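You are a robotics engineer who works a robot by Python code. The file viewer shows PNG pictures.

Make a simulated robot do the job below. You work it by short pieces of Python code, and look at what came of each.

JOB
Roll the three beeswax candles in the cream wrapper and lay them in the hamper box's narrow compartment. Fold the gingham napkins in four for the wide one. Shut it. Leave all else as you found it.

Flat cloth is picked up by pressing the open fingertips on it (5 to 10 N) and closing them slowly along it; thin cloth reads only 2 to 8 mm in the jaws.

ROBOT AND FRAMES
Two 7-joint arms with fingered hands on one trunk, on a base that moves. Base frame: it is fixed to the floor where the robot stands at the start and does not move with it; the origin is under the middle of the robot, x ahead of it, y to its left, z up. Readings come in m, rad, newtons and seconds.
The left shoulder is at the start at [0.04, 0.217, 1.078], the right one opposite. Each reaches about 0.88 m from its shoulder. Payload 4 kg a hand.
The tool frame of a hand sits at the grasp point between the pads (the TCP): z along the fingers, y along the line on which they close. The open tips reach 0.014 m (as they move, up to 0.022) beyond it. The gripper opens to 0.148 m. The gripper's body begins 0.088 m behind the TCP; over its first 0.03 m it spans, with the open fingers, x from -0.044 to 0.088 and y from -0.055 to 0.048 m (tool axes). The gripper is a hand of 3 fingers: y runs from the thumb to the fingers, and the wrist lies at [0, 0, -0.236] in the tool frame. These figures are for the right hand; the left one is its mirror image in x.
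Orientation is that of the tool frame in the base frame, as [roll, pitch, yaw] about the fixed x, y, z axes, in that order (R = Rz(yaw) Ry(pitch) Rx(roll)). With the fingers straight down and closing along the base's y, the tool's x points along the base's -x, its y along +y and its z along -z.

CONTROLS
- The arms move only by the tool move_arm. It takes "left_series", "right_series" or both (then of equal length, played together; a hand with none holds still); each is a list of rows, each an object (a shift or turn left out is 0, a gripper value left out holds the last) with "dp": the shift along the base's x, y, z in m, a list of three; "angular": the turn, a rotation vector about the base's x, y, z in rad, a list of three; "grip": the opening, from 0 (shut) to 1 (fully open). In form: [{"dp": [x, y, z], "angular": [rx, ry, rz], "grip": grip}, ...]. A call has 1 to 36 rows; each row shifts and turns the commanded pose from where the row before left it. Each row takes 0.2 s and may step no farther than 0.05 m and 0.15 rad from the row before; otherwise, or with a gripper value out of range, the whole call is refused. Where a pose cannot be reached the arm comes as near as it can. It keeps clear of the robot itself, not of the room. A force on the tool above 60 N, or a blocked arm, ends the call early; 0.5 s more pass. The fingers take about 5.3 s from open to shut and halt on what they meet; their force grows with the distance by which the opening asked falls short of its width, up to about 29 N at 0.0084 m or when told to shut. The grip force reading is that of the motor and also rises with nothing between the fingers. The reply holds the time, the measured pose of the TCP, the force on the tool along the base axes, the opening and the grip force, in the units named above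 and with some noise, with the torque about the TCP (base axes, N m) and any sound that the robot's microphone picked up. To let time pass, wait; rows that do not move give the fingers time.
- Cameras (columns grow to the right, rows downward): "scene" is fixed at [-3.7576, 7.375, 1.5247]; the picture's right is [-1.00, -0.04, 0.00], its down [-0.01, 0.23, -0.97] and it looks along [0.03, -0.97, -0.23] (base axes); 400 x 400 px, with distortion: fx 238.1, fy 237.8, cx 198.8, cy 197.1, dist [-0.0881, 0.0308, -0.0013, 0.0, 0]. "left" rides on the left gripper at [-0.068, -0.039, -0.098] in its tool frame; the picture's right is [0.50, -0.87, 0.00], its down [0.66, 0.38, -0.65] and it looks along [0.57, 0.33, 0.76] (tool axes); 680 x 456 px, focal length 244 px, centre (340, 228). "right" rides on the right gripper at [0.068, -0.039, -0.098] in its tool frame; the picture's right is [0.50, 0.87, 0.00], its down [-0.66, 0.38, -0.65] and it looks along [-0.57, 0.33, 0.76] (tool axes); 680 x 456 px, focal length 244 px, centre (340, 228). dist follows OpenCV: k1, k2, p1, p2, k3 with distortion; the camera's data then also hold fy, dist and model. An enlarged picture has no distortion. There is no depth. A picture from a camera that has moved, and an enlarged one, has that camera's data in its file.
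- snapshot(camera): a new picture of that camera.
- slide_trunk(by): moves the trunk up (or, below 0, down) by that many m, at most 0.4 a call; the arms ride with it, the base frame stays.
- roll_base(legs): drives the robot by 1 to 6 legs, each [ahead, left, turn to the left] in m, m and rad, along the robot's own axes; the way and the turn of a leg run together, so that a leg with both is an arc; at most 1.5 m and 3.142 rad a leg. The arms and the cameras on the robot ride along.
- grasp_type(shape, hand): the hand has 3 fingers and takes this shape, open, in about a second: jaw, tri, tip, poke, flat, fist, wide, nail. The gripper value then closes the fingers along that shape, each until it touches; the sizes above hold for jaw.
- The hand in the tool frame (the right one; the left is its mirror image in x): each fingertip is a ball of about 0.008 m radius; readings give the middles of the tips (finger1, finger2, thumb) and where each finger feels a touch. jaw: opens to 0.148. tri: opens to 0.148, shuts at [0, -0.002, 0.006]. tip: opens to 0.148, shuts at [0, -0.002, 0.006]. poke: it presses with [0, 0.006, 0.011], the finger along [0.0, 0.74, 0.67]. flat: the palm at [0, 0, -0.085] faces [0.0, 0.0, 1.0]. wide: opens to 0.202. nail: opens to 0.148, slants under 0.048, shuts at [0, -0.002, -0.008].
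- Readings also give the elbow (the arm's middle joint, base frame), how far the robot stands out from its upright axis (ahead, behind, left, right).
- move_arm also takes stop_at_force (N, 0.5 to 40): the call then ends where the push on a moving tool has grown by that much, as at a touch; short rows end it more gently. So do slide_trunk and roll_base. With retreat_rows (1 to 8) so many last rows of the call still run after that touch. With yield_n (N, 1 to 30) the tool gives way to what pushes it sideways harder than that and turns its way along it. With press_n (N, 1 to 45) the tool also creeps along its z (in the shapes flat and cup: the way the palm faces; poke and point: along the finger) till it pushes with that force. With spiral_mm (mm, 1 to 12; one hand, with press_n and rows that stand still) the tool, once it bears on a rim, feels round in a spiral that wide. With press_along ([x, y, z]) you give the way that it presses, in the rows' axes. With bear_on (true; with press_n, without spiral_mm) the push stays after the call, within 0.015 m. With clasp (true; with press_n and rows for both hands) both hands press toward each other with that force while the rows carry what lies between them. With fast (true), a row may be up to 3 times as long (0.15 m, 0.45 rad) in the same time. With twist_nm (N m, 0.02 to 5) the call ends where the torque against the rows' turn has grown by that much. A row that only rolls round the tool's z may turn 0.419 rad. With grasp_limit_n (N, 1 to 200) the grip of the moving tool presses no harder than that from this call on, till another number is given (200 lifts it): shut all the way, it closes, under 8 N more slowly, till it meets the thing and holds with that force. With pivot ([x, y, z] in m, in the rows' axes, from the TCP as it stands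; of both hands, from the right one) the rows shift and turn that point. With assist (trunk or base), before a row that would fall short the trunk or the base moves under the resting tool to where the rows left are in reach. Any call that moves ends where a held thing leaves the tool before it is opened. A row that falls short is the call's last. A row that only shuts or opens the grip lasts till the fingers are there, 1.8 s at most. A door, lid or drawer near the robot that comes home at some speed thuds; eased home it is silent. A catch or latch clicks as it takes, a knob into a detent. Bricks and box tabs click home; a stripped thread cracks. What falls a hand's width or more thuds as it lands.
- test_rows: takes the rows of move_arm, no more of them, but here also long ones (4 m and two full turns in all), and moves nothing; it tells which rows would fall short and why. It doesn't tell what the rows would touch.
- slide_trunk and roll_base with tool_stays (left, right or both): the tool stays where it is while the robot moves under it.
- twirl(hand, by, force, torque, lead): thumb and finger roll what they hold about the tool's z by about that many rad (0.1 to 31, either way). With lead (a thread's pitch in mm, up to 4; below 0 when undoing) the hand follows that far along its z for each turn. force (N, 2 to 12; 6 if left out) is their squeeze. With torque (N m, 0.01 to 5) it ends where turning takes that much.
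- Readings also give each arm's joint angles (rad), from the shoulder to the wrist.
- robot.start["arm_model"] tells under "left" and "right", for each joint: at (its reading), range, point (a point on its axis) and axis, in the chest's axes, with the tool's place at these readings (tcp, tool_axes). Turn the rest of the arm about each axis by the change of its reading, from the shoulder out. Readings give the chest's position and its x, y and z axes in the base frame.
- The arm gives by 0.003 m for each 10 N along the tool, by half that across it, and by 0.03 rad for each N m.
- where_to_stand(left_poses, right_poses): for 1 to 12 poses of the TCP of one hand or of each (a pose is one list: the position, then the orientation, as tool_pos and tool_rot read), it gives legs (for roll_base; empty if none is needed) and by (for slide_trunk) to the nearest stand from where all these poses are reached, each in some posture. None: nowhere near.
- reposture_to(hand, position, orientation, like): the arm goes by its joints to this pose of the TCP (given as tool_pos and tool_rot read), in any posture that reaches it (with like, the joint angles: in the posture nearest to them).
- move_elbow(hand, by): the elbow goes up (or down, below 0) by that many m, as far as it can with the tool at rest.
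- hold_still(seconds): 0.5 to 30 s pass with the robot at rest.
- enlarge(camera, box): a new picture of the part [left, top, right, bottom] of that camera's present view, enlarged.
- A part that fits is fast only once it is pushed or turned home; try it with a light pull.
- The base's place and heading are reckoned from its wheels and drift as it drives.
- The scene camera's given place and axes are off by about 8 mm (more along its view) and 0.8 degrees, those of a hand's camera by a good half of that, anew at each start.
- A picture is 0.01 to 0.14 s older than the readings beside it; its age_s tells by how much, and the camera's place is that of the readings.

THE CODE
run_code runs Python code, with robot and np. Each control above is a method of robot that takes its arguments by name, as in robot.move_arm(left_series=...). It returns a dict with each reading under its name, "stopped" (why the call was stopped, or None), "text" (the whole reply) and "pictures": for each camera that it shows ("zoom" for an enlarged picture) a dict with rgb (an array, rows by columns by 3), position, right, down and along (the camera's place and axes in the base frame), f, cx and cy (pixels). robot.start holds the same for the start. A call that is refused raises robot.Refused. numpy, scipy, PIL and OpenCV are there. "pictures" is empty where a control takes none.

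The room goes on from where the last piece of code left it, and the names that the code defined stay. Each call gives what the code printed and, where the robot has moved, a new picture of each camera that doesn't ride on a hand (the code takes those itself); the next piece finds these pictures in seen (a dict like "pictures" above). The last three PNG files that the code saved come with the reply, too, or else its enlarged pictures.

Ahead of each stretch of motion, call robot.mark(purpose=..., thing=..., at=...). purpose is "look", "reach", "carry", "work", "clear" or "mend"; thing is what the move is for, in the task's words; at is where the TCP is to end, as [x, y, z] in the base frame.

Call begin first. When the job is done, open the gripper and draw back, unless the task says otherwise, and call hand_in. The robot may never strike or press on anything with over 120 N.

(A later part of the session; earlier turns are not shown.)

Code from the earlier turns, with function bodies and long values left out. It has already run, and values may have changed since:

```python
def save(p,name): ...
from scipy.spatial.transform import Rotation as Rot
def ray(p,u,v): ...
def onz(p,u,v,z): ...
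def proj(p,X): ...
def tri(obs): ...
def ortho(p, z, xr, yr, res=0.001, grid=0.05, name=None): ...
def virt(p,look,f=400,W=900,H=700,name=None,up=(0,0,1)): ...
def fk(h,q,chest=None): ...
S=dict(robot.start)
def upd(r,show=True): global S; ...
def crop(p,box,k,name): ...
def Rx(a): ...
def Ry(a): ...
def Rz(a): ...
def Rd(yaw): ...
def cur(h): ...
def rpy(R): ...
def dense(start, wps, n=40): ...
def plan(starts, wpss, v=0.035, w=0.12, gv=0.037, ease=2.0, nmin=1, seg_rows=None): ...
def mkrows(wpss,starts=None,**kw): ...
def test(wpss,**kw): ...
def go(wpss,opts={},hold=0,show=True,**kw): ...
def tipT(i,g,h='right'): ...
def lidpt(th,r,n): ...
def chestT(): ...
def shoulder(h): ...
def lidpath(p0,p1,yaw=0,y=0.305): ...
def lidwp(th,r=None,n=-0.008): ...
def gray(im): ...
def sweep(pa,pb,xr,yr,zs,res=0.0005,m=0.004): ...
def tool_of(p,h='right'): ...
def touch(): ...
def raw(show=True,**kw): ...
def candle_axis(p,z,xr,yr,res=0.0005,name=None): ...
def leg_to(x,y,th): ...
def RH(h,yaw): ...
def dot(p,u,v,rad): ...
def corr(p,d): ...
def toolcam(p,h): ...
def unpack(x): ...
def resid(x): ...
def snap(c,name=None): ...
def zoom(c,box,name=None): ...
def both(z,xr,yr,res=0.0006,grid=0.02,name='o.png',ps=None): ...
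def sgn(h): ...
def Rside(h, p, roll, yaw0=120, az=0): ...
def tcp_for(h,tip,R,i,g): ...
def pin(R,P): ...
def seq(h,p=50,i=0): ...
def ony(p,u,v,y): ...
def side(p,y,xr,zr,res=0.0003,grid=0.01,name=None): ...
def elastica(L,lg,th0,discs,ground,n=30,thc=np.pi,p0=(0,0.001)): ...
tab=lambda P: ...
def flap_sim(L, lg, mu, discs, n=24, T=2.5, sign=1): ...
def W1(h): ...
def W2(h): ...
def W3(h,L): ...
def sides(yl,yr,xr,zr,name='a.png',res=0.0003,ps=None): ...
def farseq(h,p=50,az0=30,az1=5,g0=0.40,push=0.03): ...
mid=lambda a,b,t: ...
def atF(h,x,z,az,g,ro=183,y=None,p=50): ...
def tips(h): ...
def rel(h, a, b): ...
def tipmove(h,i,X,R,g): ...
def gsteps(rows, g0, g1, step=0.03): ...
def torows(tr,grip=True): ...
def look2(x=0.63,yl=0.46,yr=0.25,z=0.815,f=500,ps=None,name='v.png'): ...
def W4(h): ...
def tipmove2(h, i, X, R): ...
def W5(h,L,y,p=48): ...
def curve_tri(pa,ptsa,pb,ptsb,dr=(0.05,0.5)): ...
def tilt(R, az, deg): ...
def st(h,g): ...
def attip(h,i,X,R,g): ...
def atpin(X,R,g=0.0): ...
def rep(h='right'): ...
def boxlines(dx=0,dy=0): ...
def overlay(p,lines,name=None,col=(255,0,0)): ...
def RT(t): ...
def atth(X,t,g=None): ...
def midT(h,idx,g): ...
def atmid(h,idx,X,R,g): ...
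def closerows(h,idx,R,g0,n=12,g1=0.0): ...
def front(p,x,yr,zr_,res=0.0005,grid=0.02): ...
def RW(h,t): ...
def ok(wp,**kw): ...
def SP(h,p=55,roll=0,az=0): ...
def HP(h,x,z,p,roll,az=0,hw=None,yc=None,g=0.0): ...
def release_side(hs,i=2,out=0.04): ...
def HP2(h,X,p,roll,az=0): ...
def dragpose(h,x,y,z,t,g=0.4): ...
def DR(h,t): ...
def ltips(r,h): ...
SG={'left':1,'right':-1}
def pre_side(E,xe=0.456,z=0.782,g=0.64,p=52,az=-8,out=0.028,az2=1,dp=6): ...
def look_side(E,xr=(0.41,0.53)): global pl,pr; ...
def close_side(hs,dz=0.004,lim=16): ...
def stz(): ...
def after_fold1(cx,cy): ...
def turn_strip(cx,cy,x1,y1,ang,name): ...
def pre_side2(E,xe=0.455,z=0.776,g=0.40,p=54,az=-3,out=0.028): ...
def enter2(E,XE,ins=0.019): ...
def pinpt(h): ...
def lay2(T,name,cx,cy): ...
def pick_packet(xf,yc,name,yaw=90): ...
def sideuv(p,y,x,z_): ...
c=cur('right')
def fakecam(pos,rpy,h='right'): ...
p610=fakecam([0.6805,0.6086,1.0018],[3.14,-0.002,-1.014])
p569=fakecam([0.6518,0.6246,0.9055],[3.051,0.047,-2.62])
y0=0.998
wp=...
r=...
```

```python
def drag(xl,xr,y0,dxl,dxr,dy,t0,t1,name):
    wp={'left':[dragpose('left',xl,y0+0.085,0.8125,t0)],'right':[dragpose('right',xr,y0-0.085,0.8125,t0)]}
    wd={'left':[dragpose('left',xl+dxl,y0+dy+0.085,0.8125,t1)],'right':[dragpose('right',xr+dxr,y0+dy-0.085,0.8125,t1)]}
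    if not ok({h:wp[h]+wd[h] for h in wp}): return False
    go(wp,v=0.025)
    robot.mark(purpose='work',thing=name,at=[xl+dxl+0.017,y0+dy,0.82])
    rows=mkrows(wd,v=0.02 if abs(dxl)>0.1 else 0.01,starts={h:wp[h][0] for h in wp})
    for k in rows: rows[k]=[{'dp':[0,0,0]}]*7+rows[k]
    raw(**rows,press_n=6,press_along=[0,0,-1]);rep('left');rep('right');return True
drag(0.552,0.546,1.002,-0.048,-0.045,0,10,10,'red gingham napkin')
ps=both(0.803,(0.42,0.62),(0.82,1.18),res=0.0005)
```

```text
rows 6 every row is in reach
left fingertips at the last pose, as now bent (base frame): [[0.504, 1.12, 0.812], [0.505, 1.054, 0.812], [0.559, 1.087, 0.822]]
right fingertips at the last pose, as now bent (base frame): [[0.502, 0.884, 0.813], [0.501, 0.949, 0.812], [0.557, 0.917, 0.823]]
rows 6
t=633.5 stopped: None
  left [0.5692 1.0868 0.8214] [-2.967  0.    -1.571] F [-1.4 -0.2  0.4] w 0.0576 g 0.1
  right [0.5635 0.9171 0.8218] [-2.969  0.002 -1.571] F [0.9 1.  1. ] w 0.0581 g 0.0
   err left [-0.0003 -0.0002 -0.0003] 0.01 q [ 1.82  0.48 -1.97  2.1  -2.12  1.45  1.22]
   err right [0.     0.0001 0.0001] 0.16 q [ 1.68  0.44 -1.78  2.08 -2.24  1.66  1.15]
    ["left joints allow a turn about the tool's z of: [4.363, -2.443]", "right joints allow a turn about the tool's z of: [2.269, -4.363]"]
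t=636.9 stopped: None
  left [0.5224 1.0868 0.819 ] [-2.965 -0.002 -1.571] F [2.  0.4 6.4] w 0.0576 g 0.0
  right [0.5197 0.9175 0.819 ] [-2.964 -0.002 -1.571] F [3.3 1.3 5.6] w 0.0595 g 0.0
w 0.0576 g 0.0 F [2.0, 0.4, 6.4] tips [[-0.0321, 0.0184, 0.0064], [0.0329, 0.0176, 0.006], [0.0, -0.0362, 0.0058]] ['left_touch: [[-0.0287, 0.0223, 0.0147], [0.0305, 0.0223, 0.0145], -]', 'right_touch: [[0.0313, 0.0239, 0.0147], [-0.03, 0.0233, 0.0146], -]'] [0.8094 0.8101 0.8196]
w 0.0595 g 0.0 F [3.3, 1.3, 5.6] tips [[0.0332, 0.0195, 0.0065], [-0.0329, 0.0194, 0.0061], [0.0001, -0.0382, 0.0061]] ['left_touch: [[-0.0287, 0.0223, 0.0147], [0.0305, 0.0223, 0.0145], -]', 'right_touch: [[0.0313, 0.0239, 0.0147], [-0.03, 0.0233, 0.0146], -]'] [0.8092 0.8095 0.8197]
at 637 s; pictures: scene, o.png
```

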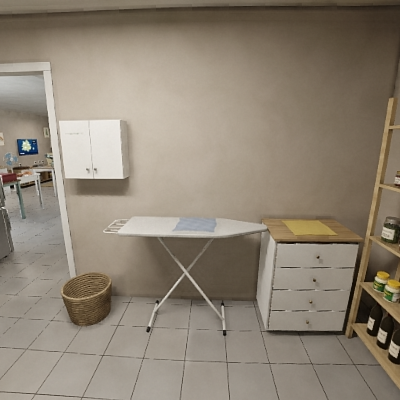

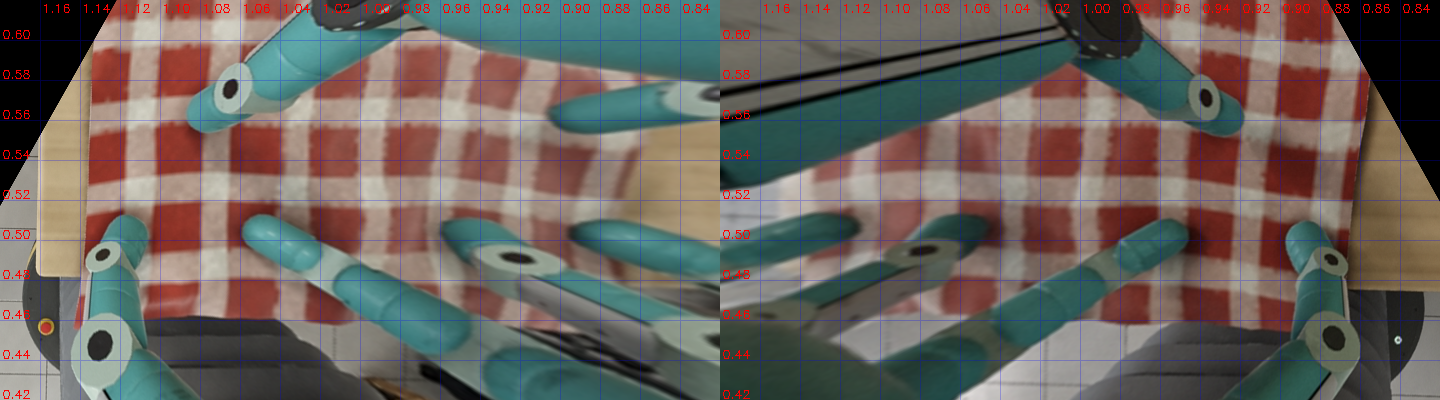

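```python
robot.mark(purpose='reach',thing='red gingham napkin',at=[0.466,1.005,0.82])
E={'left':1.143,'right':0.867}
wp=pre_side(E,xe=0.461,z=0.781,g=0.52,az=-7,out=0.024)
if ok(wp):
    r=go(wp,v=0.03);look_side(E,(0.42,0.54))
```

```text
rows 13 every row is in reach
left fingertips at the last pose, as now bent (base frame): [[0.461, 1.162, 0.786], [0.433, 1.123, 0.83], [0.497, 1.132, 0.829]]
right fingertips at the last pose, as now bent (base frame): [[0.46, 0.847, 0.784], [0.432, 0.886, 0.83], [0.498, 0.878, 0.83]]
rows 13
t=640.2 stopped: None
  left [0.4629 1.1442 0.8184] [-2.576 -0.752 -2.199] F [-5.  -3.4  1. ] w 0.0758 g 0.0
  right [0.4631 0.8659 0.8185] [-2.573  0.749 -0.941] F [ 0.5 -0.8 -0.7] w 0.0766 g 0.1
   err left [-0.001   0.0009 -0.0029] 0.16 q [ 1.43  1.3  -1.87  2.33 -1.44  0.57  0.12]
   err right [-0.0008 -0.0008 -0.0028] 0.13 q [ 1.16  1.21 -1.54  2.35 -1.69  0.67  0.35]
    ["left joints allow a turn about the tool's z of: [3.142, -3.142]", "right joints allow a turn about the tool's z of: [2.618, -3.316]"]
[0.4605 1.1675 0.7781] [0.4609 0.8423 0.7792] [0.5124 1.2444 0.8434] [0.5181 0.7551 0.8513]
at 640 s; pictures: scene, l.png, r.png, s.png
```

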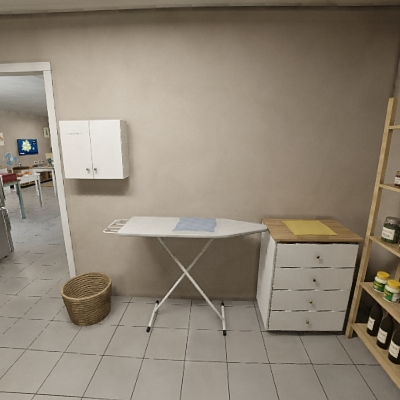

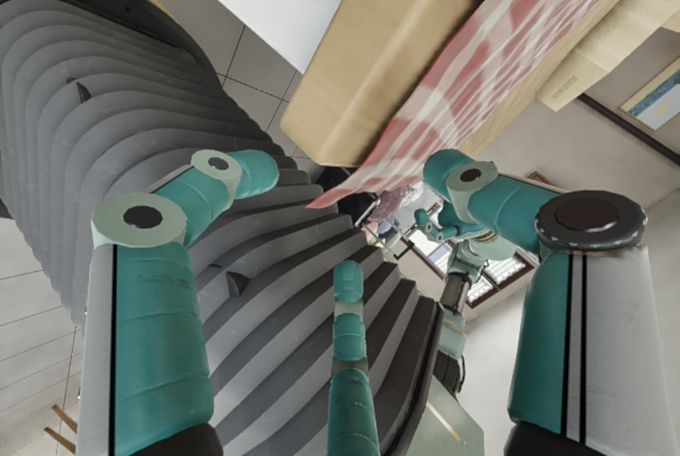

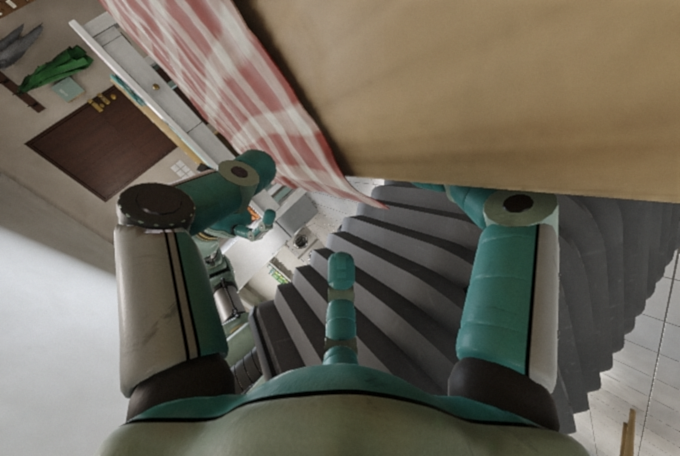

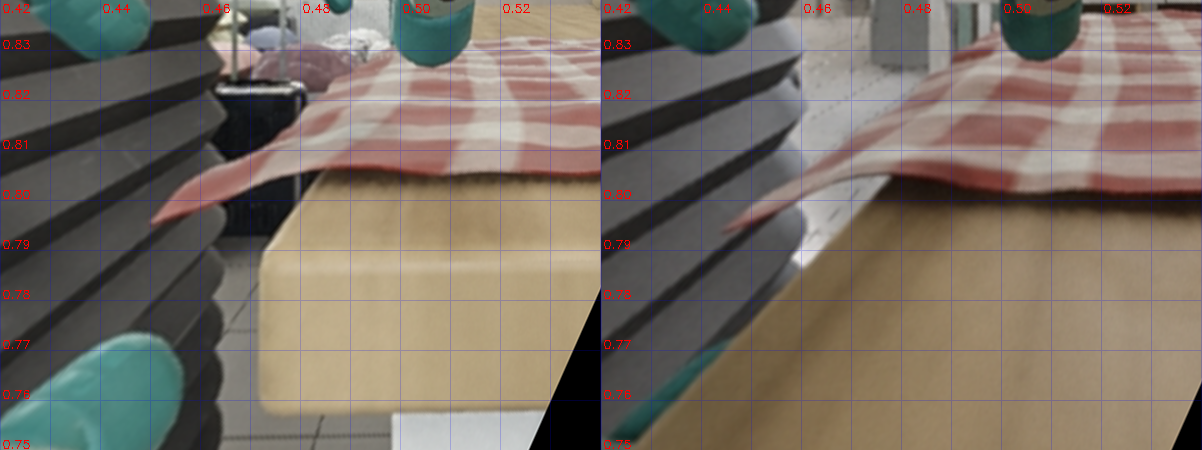

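```python
XE={'left':0.466,'right':0.4605}
def enter1(E,XE):
    return {h:[attip(h,0,(XE[h]-0.002,E[h]-SG[h]*0.016,0.781),SP(h,52,0,-8),0.48),attip(h,0,(XE[h],E[h]-SG[h]*0.02,0.802),SP(h,52,0,-8),0.36)] for h in E}
wp=enter1(E,XE)
if ok(wp):
    r=go(wp,v=0.015);look_side(E,(0.42,0.54))
```

```text
rows 7 every row is in reach
left fingertips at the last pose, as now bent (base frame): [[0.465, 1.13, 0.793], [0.431, 1.082, 0.847], [0.51, 1.093, 0.847]]
right fingertips at the last pose, as now bent (base frame): [[0.459, 0.88, 0.793], [0.426, 0.928, 0.847], [0.505, 0.917, 0.847]]
rows 8
t=642.1 stopped: None
  left [0.4685 1.1063 0.8333] [-2.569 -0.749 -2.187] F [-5.6 -2.6  0.1] w 0.0524 g 0.0
  right [0.4625 0.9037 0.8327] [-2.576  0.75  -0.958] F [ 0.9 -0.5 -0.6] w 0.0534 g 0.1
   err left [ 0.0002 -0.0003  0.0003] 0.18 q [ 1.49  1.19 -1.89  2.39 -1.68  0.52  0.49]
   err right [-0.0003  0.0003 -0.0003] 0.19 q [ 1.21  1.1  -1.55  2.42 -1.93  0.69  0.67]
    ["left joints allow a turn about the tool's z of: [3.491, -2.443]", "right joints allow a turn about the tool's z of: [2.443, -4.887]"]
[0.4665 1.1226 0.8021] [0.4602 0.8873 0.8021] [0.5164 1.2072 0.8584] [0.5161 0.7921 0.8656]
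at 642 s; pictures: scene, l.png, r.png, s.png
```

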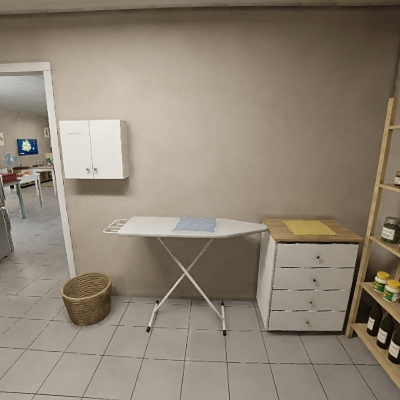

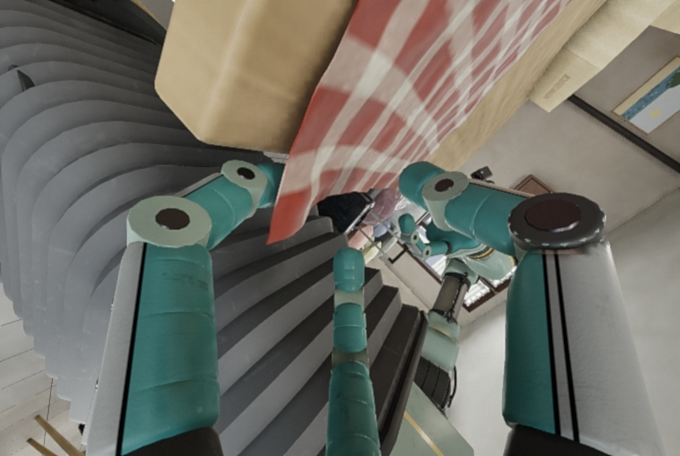

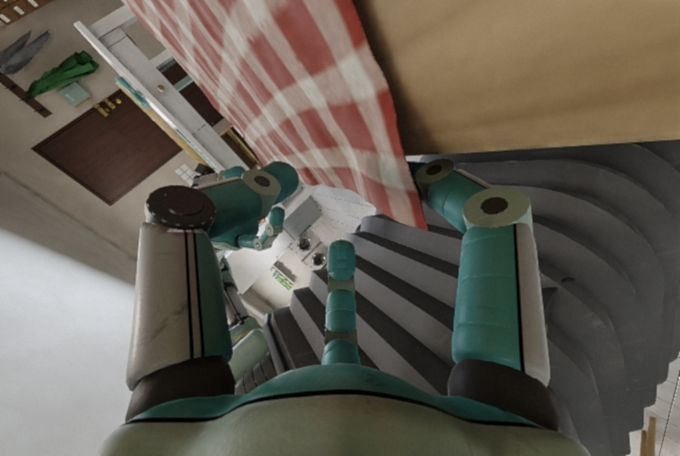

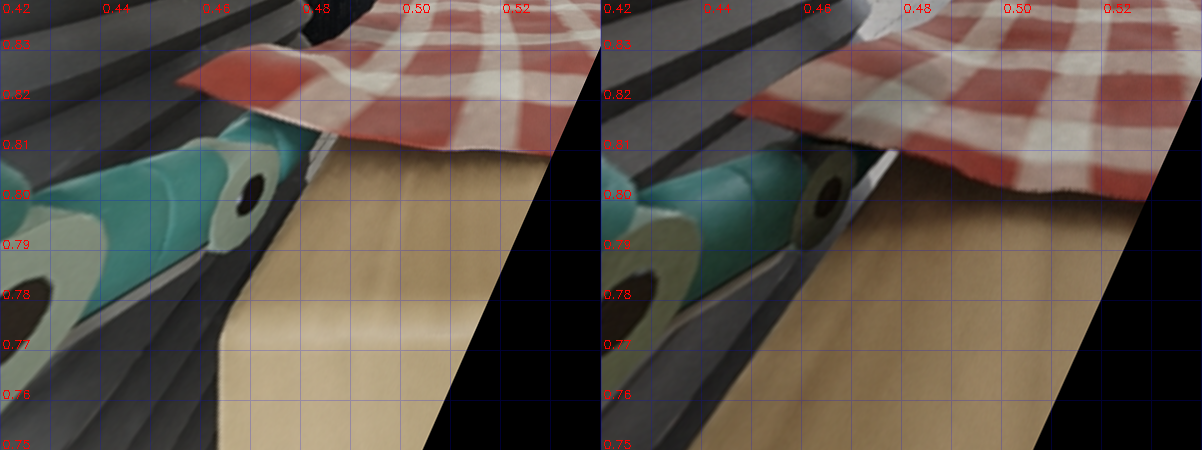

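```python
def fold1(name,xfar,ycfar):
    robot.mark(purpose='work',thing=name,at=[xfar-0.015,ycfar,0.835])
    close_side(E)
    P={h:pinpt(h) for h in E};print(P)
    x0=(P['left'][0]+P['right'][0])/2;yc=(P['left'][1]+P['right'][1])/2;hw=(P['left'][1]-P['right'][1])/2-0.0005
    x1=xfar-0.014;dxs=(P['left'][0]-P['right'][0])/2
    path=[(0.05,0.842,52,10,-5),(0.24,0.895,50,45,-2),(0.495,0.921,47,80,0),(0.75,0.902,45,110,0),(0.905,0.868,45,120,0)]
    wp={h:[HP2(h,(x0+(x1-x0)*f+SG[h]*dxs,yc+(ycfar-yc)*f+SG[h]*hw,z),p,ro,az) for f,z,p,ro,az in path] for h in E}
    if min(S['left_grasp_force'],S['right_grasp_force'])>10 and ok(wp,starts=stz()):
        go(wp,starts=stz(),v=0.02)
fold1('red gingham napkin',0.73,0.997)
pl=snap('left','l.png');pr=snap('right','r.png')
ps=both(0.803,(0.54,0.80),(0.82,1.18),res=0.0005,ps={'left':pl,'right':pr})
```

```text
rows 15
t=645.5 stopped: None
  left [0.4669 1.1217 0.8163] [-2.569 -0.749 -2.189] F [-5.3 -4.1  0.5] w 0.0084 g 16.1
  right [0.461 0.888 0.816] [-2.574  0.75  -0.958] F [ 0.2  0.8 -0.9] w 0.0116 g 15.8
   err left [-0.0001 -0.0007  0.0002] 0.11 q [ 1.45  1.23 -1.91  2.35 -1.6   0.5   0.35]
   err right [ 0.0002  0.0005 -0.0001] 0.11 q [ 1.17  1.14 -1.57  2.39 -1.87  0.65  0.55]
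    ["left joints allow a turn about the tool's z of: [3.316, -2.618]", "right joints allow a turn about the tool's z of: [2.618, -4.712]"]
w 0.0084 g 16.1 F [-5.3, -4.1, 0.5] tips [[-0.0071, 0.0039, 0.0034], [0.0068, 0.0029, 0.0029], [-0.0002, -0.0079, 0.0036]] [] [0.8078 0.818  0.8171]
w 0.0116 g 15.8 F [0.2, 0.8, -0.9] tips [[0.0058, 0.004, 0.0028], [-0.0077, 0.0046, 0.0027], [0.0001, -0.0079, 0.003]] [] [0.8087 0.8178 0.8172]
{'left': array([0.4676, 1.117 , 0.8126]), 'right': array([0.4617, 0.8927, 0.8123])}
rows 19 every row is in reach
left fingertips at the last pose, as now bent (base frame): [[0.688, 1.109, 0.872], [0.702, 1.11, 0.872], [0.695, 1.117, 0.863]]
right fingertips at the last pose, as now bent (base frame): [[0.683, 0.886, 0.873], [0.696, 0.886, 0.873], [0.689, 0.878, 0.864]]
rows 21
t=650.6 stopped: None
  left [0.6947 1.1136 0.8719] [ 2.355 -0.002 -0.002] F [-3.9 -2.8 -0.3] w 0.0084 g 16.1
  right [0.6894 0.8815 0.8715] [ 2.358  0.005 -3.14 ] F [-0.1 -0.4 -0.5] w 0.0106 g 16.2
   err left [-0.0004 -0.0001 -0.0003] 0.18 q [ 1.7   0.72 -1.92  1.41 -0.96  1.09  1.59]
   err right [ 0.0002 -0.0003 -0.0007] 0.32 q [ 1.49  0.71 -1.55  1.43 -1.32  1.24  1.75]
    ["left joints allow a turn about the tool's z of: [4.712, -1.745]", "right joints allow a turn about the tool's z of: [1.745, -4.712]"]
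at 651 s; pictures: scene, l.png, r.png, o.png
```

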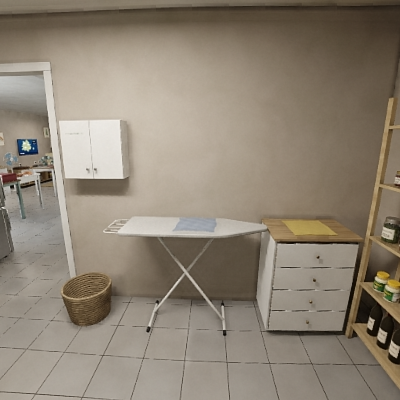

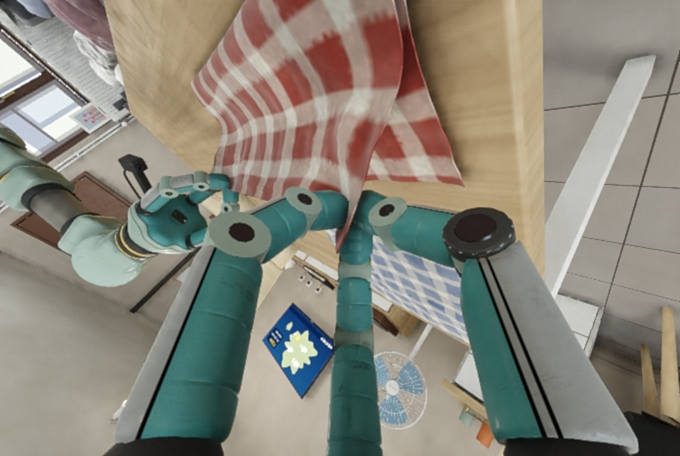

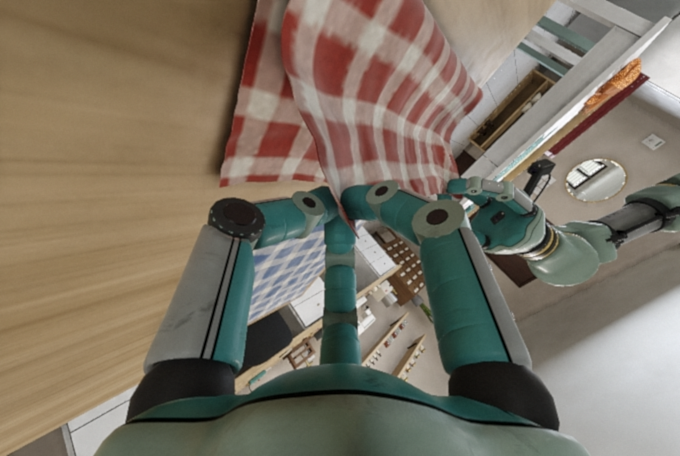

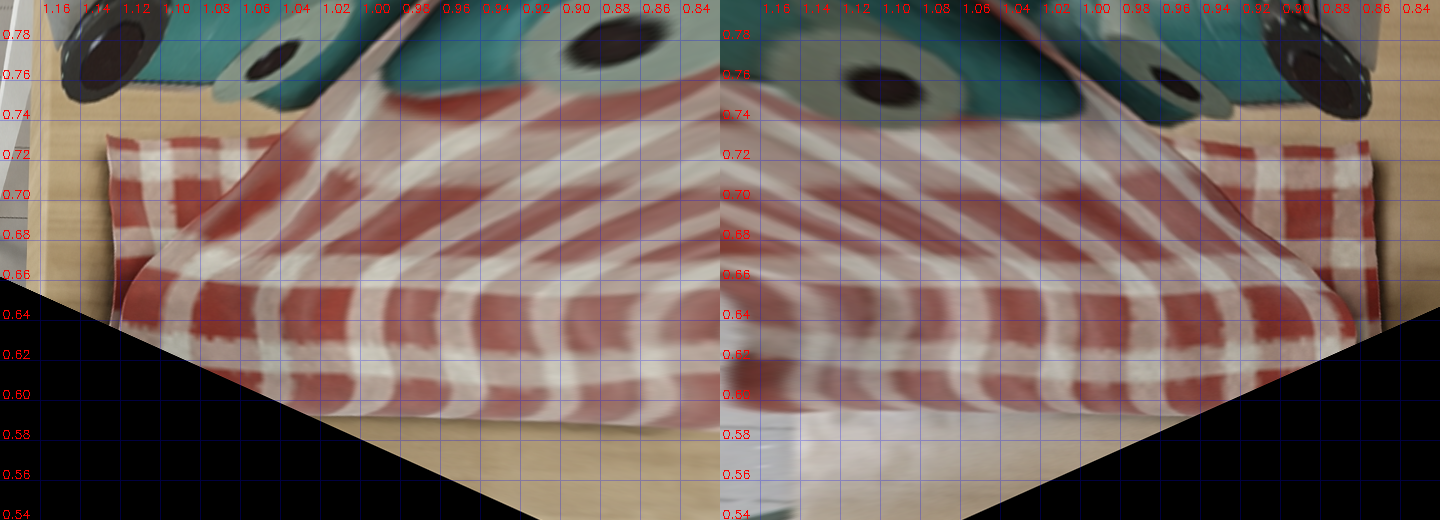

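```python
def lay1(T,name,cx,cy):
    wp={h:[HP2(h,(T[h][0]-0.004,T[h][1]+0.001,0.85),45,120),HP2(h,(T[h][0],T[h][1],0.832),45,120)] for h in T}
    if not ok(wp,starts=stz()): return False
    go(wp,starts=stz(),v=0.015)
    robot.mark(purpose='clear',thing=name,at=[cx,cy-0.03,0.905])
    wp=after_fold1(cx,cy)
    if not ok(wp,starts=stz()): return False
    go(wp,starts=stz(),v=0.03);return True
lay1({'left':(0.717,1.103),'right':(0.712,0.880)},'red gingham napkin',0.66,0.992)
pl=snap('left','l.png');pr=snap('right','r.png')
ps=both(0.807,(0.54,0.78),(0.81,1.19),res=0.0005,ps={'left':pl,'right':pr})
```

```text
rows 4 every row is in reach
left fingertips at the last pose, as now bent (base frame): [[0.711, 1.102, 0.837], [0.724, 1.106, 0.834], [0.717, 1.111, 0.828]]
right fingertips at the last pose, as now bent (base frame): [[0.705, 0.88, 0.837], [0.717, 0.879, 0.837], [0.712, 0.872, 0.829]]
rows 5
t=652.2 stopped: None
  left [0.7174 1.1082 0.8366] [2.36  0.004 0.003] F [-4.4 -3.1  0.2] w 0.0074 g 16.1
  right [0.712  0.8754 0.8364] [ 2.358 -0.003  3.135] F [ 0.   0.1 -0.3] w 0.0106 g 15.5
   err left [0.0004 0.001  0.0004] 0.36 q [ 1.61  0.65 -1.9   1.26 -0.95  1.11  1.51]
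   err right [ 0.     -0.0004  0.0002] 0.43 q [ 1.43  0.65 -1.55  1.28 -1.3   1.26  1.63]
    ["left joints allow a turn about the tool's z of: [4.538, -1.92]", "right joints allow a turn about the tool's z of: [1.396, -4.538]"]
rows 19 every row is in reach
left fingertips at the last pose, as now bent (base frame): [[0.562, 1.164, 0.916], [0.575, 1.162, 0.919], [0.573, 1.17, 0.913]]
right fingertips at the last pose, as now bent (base frame): [[0.652, 0.962, 0.903], [0.663, 0.967, 0.904], [0.663, 0.956, 0.902]]
rows 19
t=656.4 stopped: None
  left [0.5692 1.1672 0.9197] [ 2.733 -0.276 -0.466] F [-2.7 -1.5  0.2] w 0.0574 g 0.1
  right [0.6594 0.9626 0.9053] [ 3.052  0.049 -2.62 ] F [0.7 0.5 0.3] w 0.0733 g 0.0
   err left [-0.0008  0.0002 -0.0003] 0.23 q [ 2.07  0.96 -2.06  2.02 -1.39  1.13  1.62]
   err right [-0.0006  0.0006  0.0003] 0.2 q [ 1.86  0.27 -1.83  1.45 -1.7   1.6   1.68]
    ["left joints allow a turn about the tool's z of: [4.538, -1.571]", "right joints allow a turn about the tool's z of: [1.396, -4.538]"]
at 656 s; pictures: scene, l.png, r.png, o.png
```

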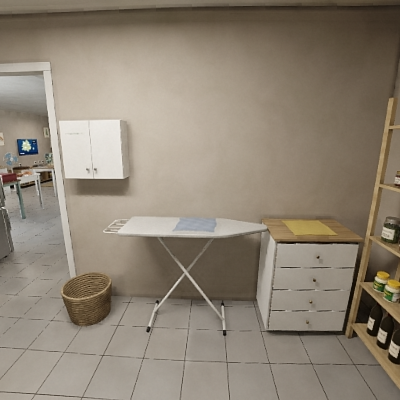

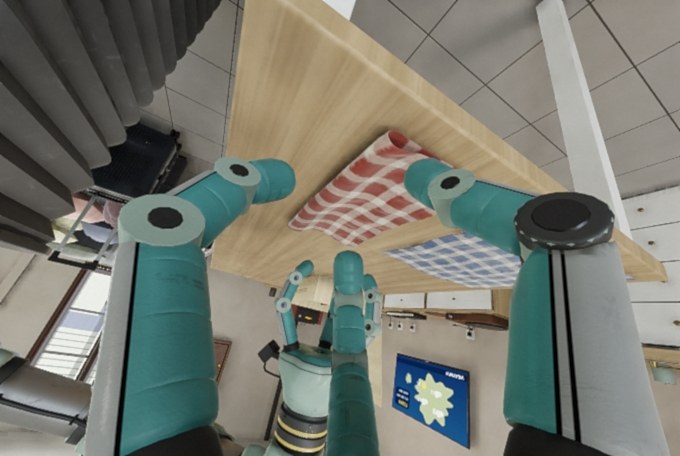

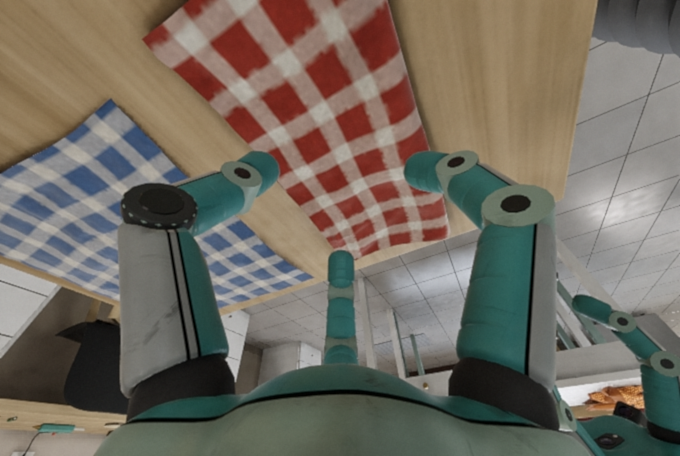

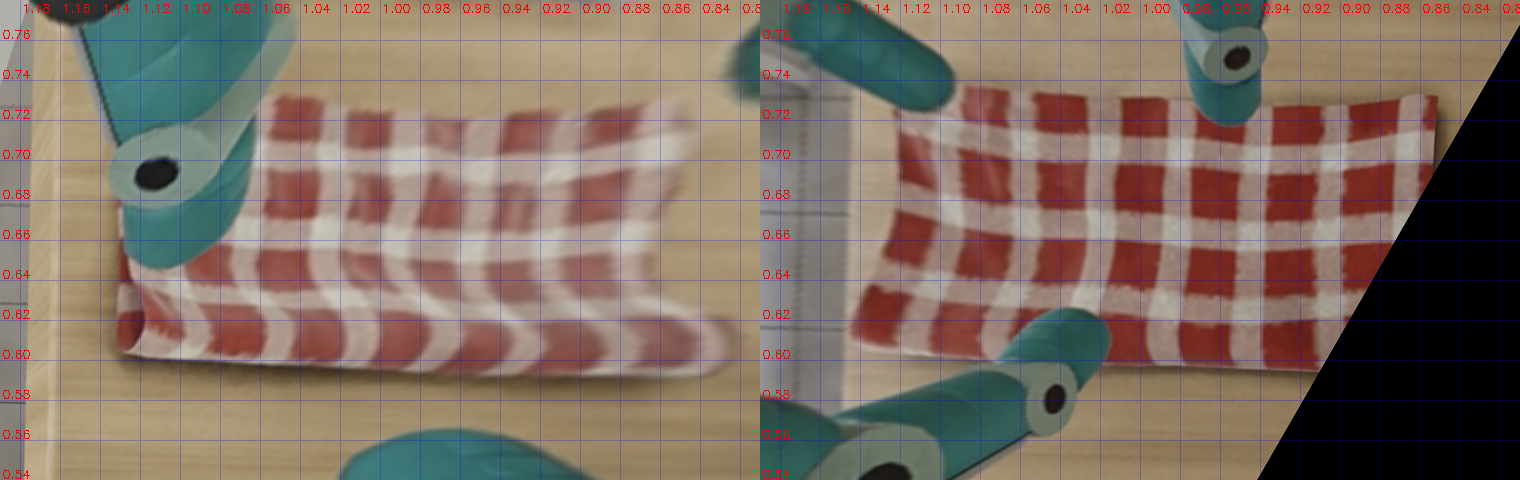

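```python
def turn_strip(cx,cy,x1,y1,ang,name,fs=(0.42,0.74)):
    robot.mark(purpose='reach',thing=name,at=[cx,cy,0.82])
    wp={'right':[((cx,cy-0.002,0.85),Rd(30),0.5),((cx,cy,0.8195),Rd(30),0.5)]}
    wd={'right':[((cx+(x1-cx)*f,cy+(y1-cy)*a,0.8195),Rd(30+ang*a),0.5) for a,f in ((0.5,fs[0]),(0.85,fs[1]),(1,1))]}
    if not ok({'right':wp['right']+wd['right']}): return
    go(wp,v=0.025)
    robot.mark(purpose='work',thing=name,at=[x1,y1,0.816])
    rows=mkrows(wd,v=0.012,w=0.1,starts={'right':wp['right'][-1]})
    rows['right_series']=[{'dp':[0,0,0]}]*6+rows['right_series'];print(len(rows['right_series']))
    raw(**rows,press_n=7);rep('right')
turn_strip(0.664,0.992,0.575,0.992,95,'red gingham napkin')
pl=snap('left','l.png');pr=snap('right','r.png')
ps=both(0.803,(0.40,0.76),(0.86,1.13),res=0.0005,ps={'left':pl,'right':pr})
```

```text
rows 19 every row is in reach
right fingertips at the last pose, as now bent (base frame): [[0.58, 0.947, 0.814], [0.535, 1.01, 0.814], [0.612, 1.018, 0.814]]
rows 6
t=658.9 stopped: None
  left [0.5693 1.1674 0.9198] [ 2.731 -0.274 -0.466] F [-2.6 -1.3  0.3] w 0.0576 g 0.2
  right [0.6637 0.9914 0.8202] [ 3.138  0.    -2.618] F [ 0.9  1.2 -0.4] w 0.0735 g 0.0
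   err right [-0.0003 -0.0006  0.0007] 0.21 q [ 1.73  0.12 -1.91  1.34 -1.79  1.54  1.75]
    ["right joints allow a turn about the tool's z of: [1.222, -4.712]"]
25
t=664.5 stopped: None
  left [0.5692 1.1675 0.9198] [ 2.731 -0.274 -0.466] F [-2.7 -1.4  0.3] w 0.0576 g 0.0
  right [0.5755 0.9916 0.8159] [ 3.135  0.    -0.955] F [3.6 1.4 7.1] w 0.0741 g 0.0
w 0.0741 g 0.0 F [3.6, 1.4, 7.1] tips [[0.0396, 0.0232, 0.0053], [-0.0389, 0.0227, 0.006], [0.0001, -0.045, 0.0055]] [] [0.8108 0.81   0.8101]
at 665 s; pictures: scene, l.png, r.png, o.png
```

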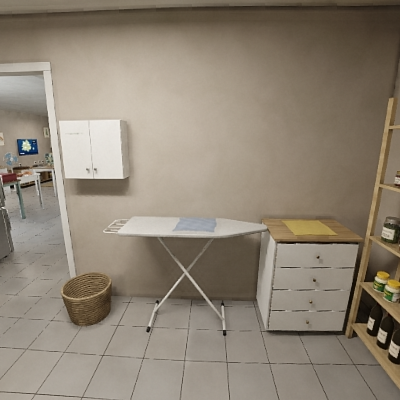

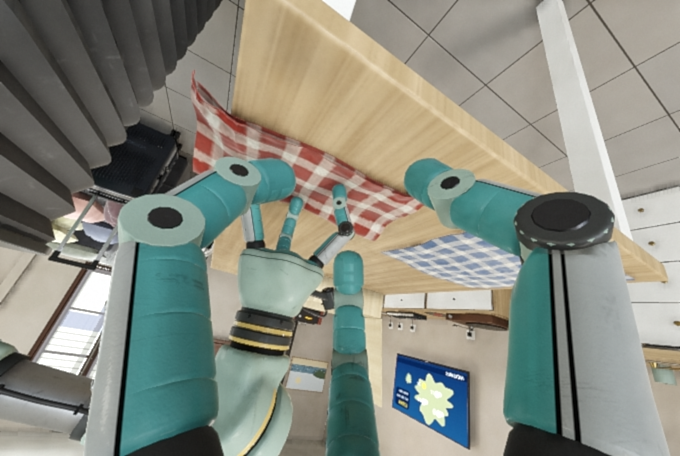

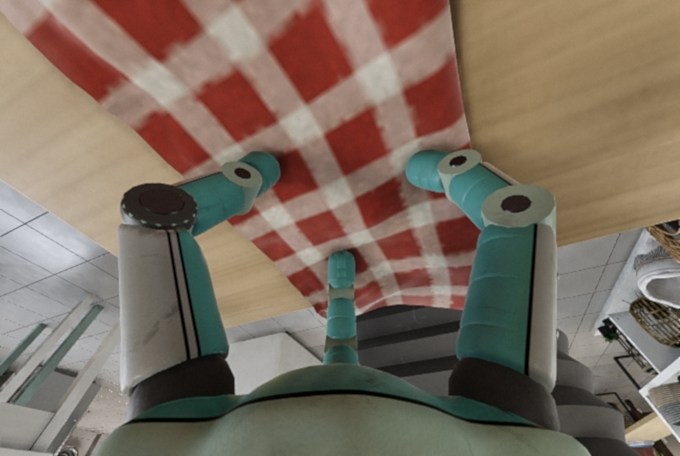

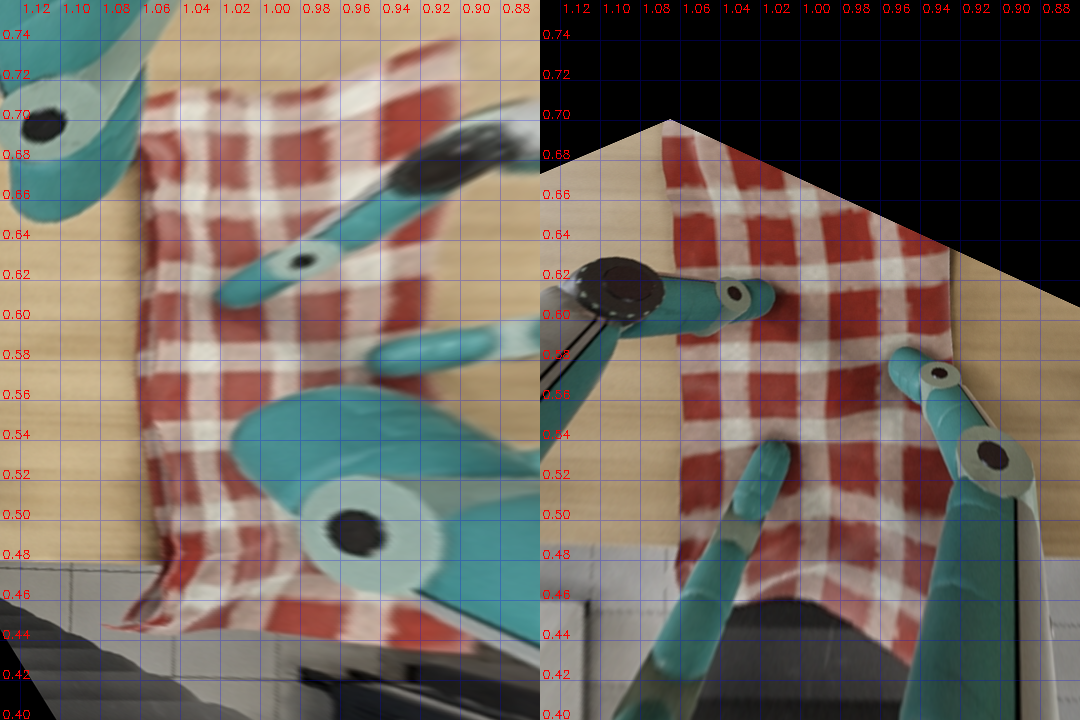

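```python
robot.mark(purpose='reach',thing='red gingham napkin',at=[0.462,0.99,0.82])
E={'left':1.055,'right':0.922}
wp=pre_side2(E,xe=0.461,z=0.776,g=0.43)
if ok(wp):
    r=go(wp,v=0.03);look_side(E,(0.42,0.54))
```

```text
rows 17 every row is in reach
left fingertips at the last pose, as now bent (base frame): [[0.461, 1.081, 0.778], [0.43, 1.046, 0.823], [0.495, 1.05, 0.823]]
right fingertips at the last pose, as now bent (base frame): [[0.461, 0.89, 0.768], [0.423, 0.933, 0.823], [0.502, 0.928, 0.823]]
rows 17
t=669.2 stopped: None
  left [0.4617 1.0643 0.812 ] [-2.545 -0.777 -2.295] F [-4.7 -2.7  0.4] w 0.0619 g 0.0
  right [0.4617 0.9128 0.8093] [-2.538  0.78  -0.845] F [ 0.4 -1.4 -0.8] w 0.0625 g 0.2
   err right [-0.0003  0.0003 -0.0024] 0.23 q [ 1.3   1.06 -1.76  2.33 -1.72  0.53  0.45]
   err left [-0.0003 -0.0002  0.0003] 0.36 q [ 1.52  1.03 -2.03  2.34 -1.71  0.37  0.55]
    ["left joints allow a turn about the tool's z of: [4.887, -2.443]", "right joints allow a turn about the tool's z of: [2.618, -3.491]"]
[0.4594 1.0829 0.7756] [0.4603 0.895  0.7739] [0.5187 1.161  0.8336] [0.5248 0.805  0.8378]
at 669 s; pictures: scene, l.png, r.png, s.png
```

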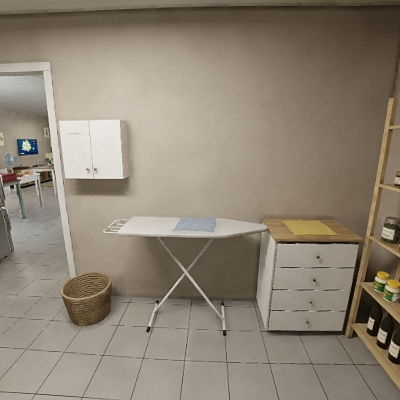

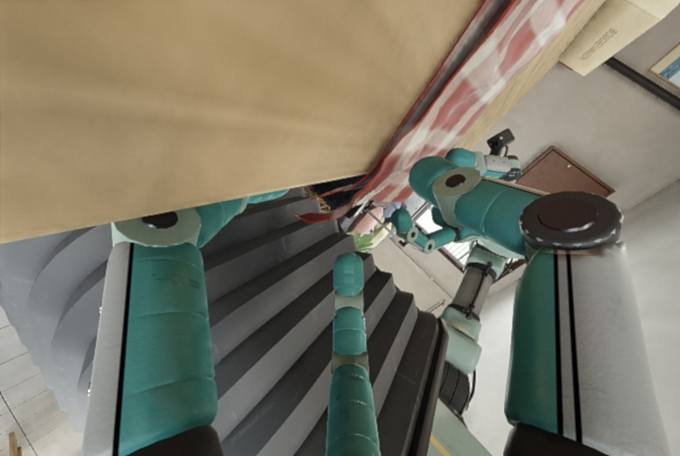

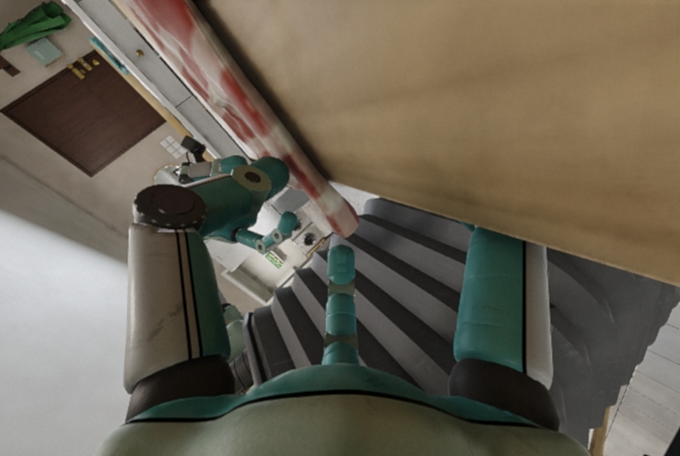

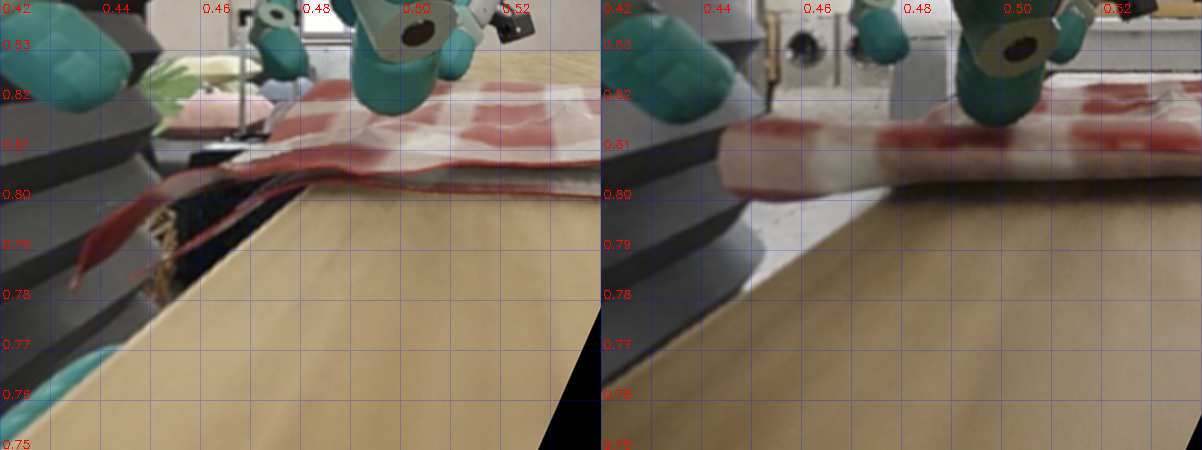

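```python
XE={'left':0.4635,'right':0.4595}
def enter2(E,XE,ins=0.019,z=0.779):
    return {h:[attip(h,0,(XE[h],E[h]-SG[h]*(ins-0.005),z),SP(h,54,0,-3),0.40),attip(h,0,(XE[h],E[h]-SG[h]*ins,0.802),SP(h,54,0,-3),0.32)] for h in E}
wp=enter2(E,XE)
if ok(wp):
    r=go(wp,v=0.015);look_side(E,(0.42,0.54))
```

```text
rows 6 every row is in reach
left fingertips at the last pose, as now bent (base frame): [[0.464, 1.04, 0.795], [0.431, 1.004, 0.843], [0.5, 1.007, 0.843]]
right fingertips at the last pose, as now bent (base frame): [[0.459, 0.936, 0.795], [0.426, 0.973, 0.843], [0.494, 0.969, 0.843]]
rows 7
t=671.0 stopped: None
  left [0.4647 1.0223 0.8306] [-2.538 -0.771 -2.292] F [-5.2 -2.8  0.2] w 0.0464 g 0.0
  right [0.4597 0.9546 0.8308] [-2.538  0.778 -0.845] F [-0.4 -0.5 -0.8] w 0.0473 g 0.0
   err left [ 0.0005  0.     -0.0006] 0.36 q [ 1.45  0.93 -1.88  2.38 -2.04  0.48  0.92]
   err right [-0.0005 -0.0001 -0.0004] 0.12 q [ 1.3   0.94 -1.68  2.38 -1.98  0.6   0.77]
    ["left joints allow a turn about the tool's z of: [4.887, -3.316]", "right joints allow a turn about the tool's z of: [3.316, -4.887]"]
[0.4652 1.0359 0.8029] [0.459  0.9408 0.8023] [0.5207 1.1196 0.8528] [0.5228 0.8467 0.8594]
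at 671 s; pictures: scene, l.png, r.png, s.png
```

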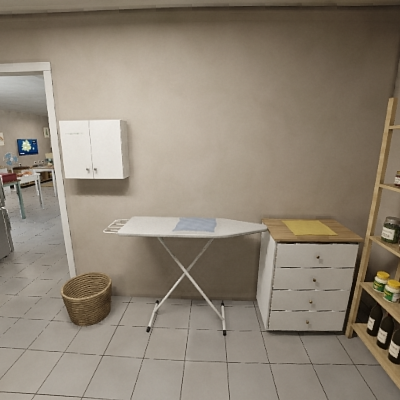

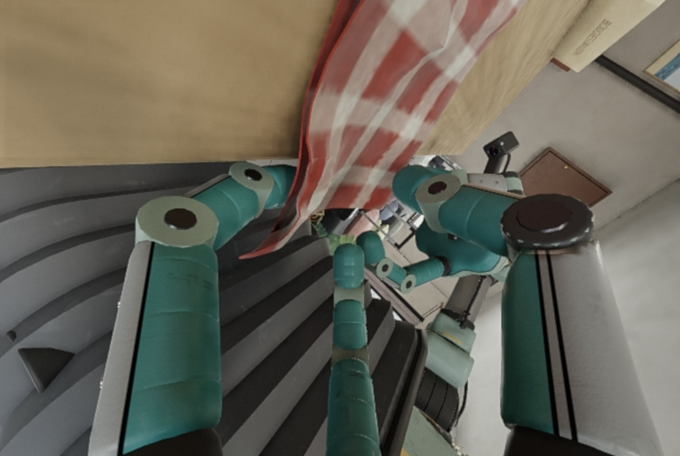

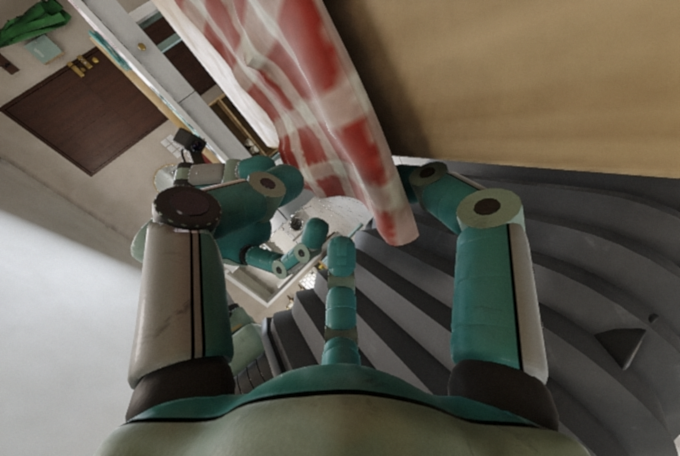

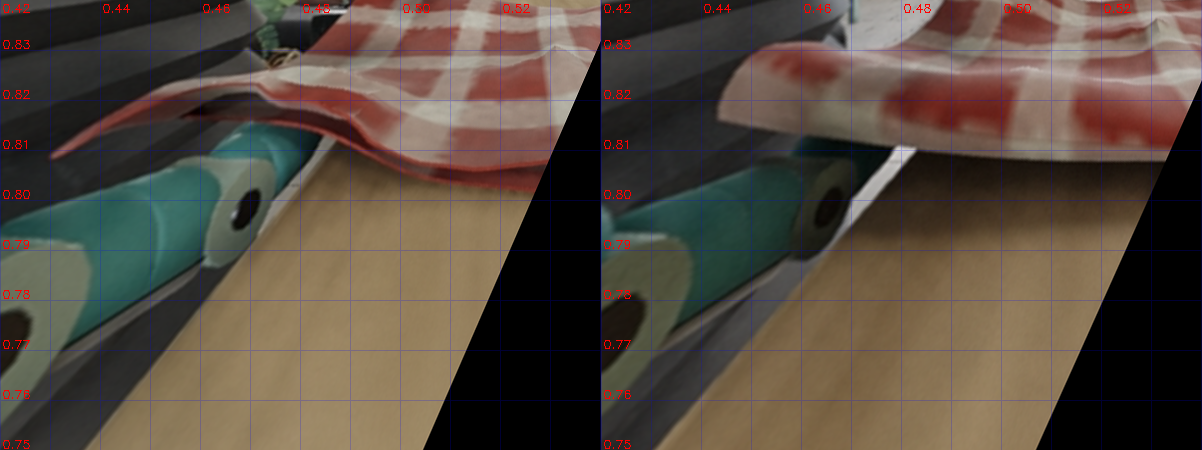

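```python
def close_side(hs,dz=0.004,lim=16,dy={}):
    wp={}
    for h in hs:
        c=cur(h);wp[h]=[attip(h,0,tips(h)[0]+[0.0005,dy.get(h,0),dz],c[1],0.0)]
    r=go(wp,gv=0.04,hold=3,opts=dict(grasp_limit_n=lim))
    for h in hs: rep(h)
    return r
def fold2(name,xfar,ycfar,dy={}):
    robot.mark(purpose='work',thing=name,at=[xfar-0.018,ycfar,0.838])
    close_side(E,dy=dy)
    P={h:pinpt(h) for h in E};print(P)
    x0=(P['left'][0]+P['right'][0])/2;yc=(P['left'][1]+P['right'][1])/2;hw=(P['left'][1]-P['right'][1])/2
    x1=xfar-0.018;dxs=(P['left'][0]-P['right'][0])/2
    path=[(0.06,0.843,53,10,-2),(0.25,0.892,51,45,0),(0.51,0.917,48,80,0),(0.75,0.903,45,110,0),(0.915,0.872,45,120,0)]
    wp={h:[HP2(h,(x0+(x1-x0)*f+SG[h]*dxs*(1-f),yc+(ycfar-yc)*f+SG[h]*hw,z),p,ro,az) for f,z,p,ro,az in path] for h in E}
    if min(S['left_grasp_force'],S['right_grasp_force'])>10 and ok(wp,starts=stz()):
        go(wp,starts=stz(),v=0.02)
fold2('red gingham napkin',0.714,0.99,dy={'left':-0.003})
pl=snap('left','l.png');pr=snap('right','r.png')
ps=both(0.805,(0.54,0.78),(0.86,1.12),res=0.0005,ps={'left':pl,'right':pr})
```

```text
rows 13
t=674.0 stopped: None
  left [0.4657 1.0317 0.8173] [-2.536 -0.772 -2.295] F [-5.9 -6.9  0.5] w 0.0078 g 16.2
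  right [0.4604 0.9423 0.8169] [-2.536  0.78  -0.843] F [ 0.3  2.6 -0.7] w 0.0084 g 16.3
   err left [ 0.     -0.0014  0.0004] 0.14 q [ 1.46  0.94 -1.94  2.36 -2.    0.42  0.87]
   err right [0.0009 0.0017 0.0006] 0.14 q [ 1.29  0.97 -1.73  2.36 -1.92  0.55  0.69]
    ["left joints allow a turn about the tool's z of: [4.887, -2.443]", "right joints allow a turn about the tool's z of: [3.491, -4.887]"]
w 0.0078 g 16.2 F [-5.9, -6.9, 0.5] tips [[-0.0075, 0.005, 0.0036], [0.0073, 0.0018, 0.0037], [-0.0005, -0.0078, 0.004]] [] [0.8079 0.8195 0.8178]
w 0.0084 g 16.3 F [0.3, 2.6, -0.7] tips [[0.0078, 0.005, 0.0049], [-0.0069, -0.0001, 0.0019], [0.0, -0.0075, 0.0034]] [] [0.8065 0.8207 0.8179]
{'left': array([0.466 , 1.0269, 0.8138]), 'right': array([0.4606, 0.9472, 0.8134])}
rows 20 every row is in reach
left fingertips at the last pose, as now bent (base frame): [[0.668, 1.028, 0.877], [0.683, 1.03, 0.875], [0.676, 1.036, 0.868]]
right fingertips at the last pose, as now bent (base frame): [[0.667, 0.951, 0.875], [0.682, 0.946, 0.874], [0.675, 0.941, 0.867]]
rows 21
t=678.7 stopped: None
  left [0.676  1.0338 0.8762] [2.354 0.002 0.004] F [-4.3 -3.6  1. ] w 0.0078 g 15.7
  right [0.6754 0.9449 0.8747] [ 2.358 -0.007 -3.138] F [ 0.   1.3 -0.3] w 0.0082 g 16.0
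   err left [-0.0004 -0.     -0.    ] 0.29 q [ 1.68  0.63 -1.86  1.54 -1.06  0.93  1.89]
   err right [-0.0006 -0.0008 -0.0015] 0.46 q [ 1.54  0.62 -1.62  1.52 -1.3   1.1   1.94]
    ["left joints allow a turn about the tool's z of: [4.887, -1.745]", "right joints allow a turn about the tool's z of: [1.745, -4.887]"]
at 679 s; pictures: scene, l.png, r.png, o.png
```

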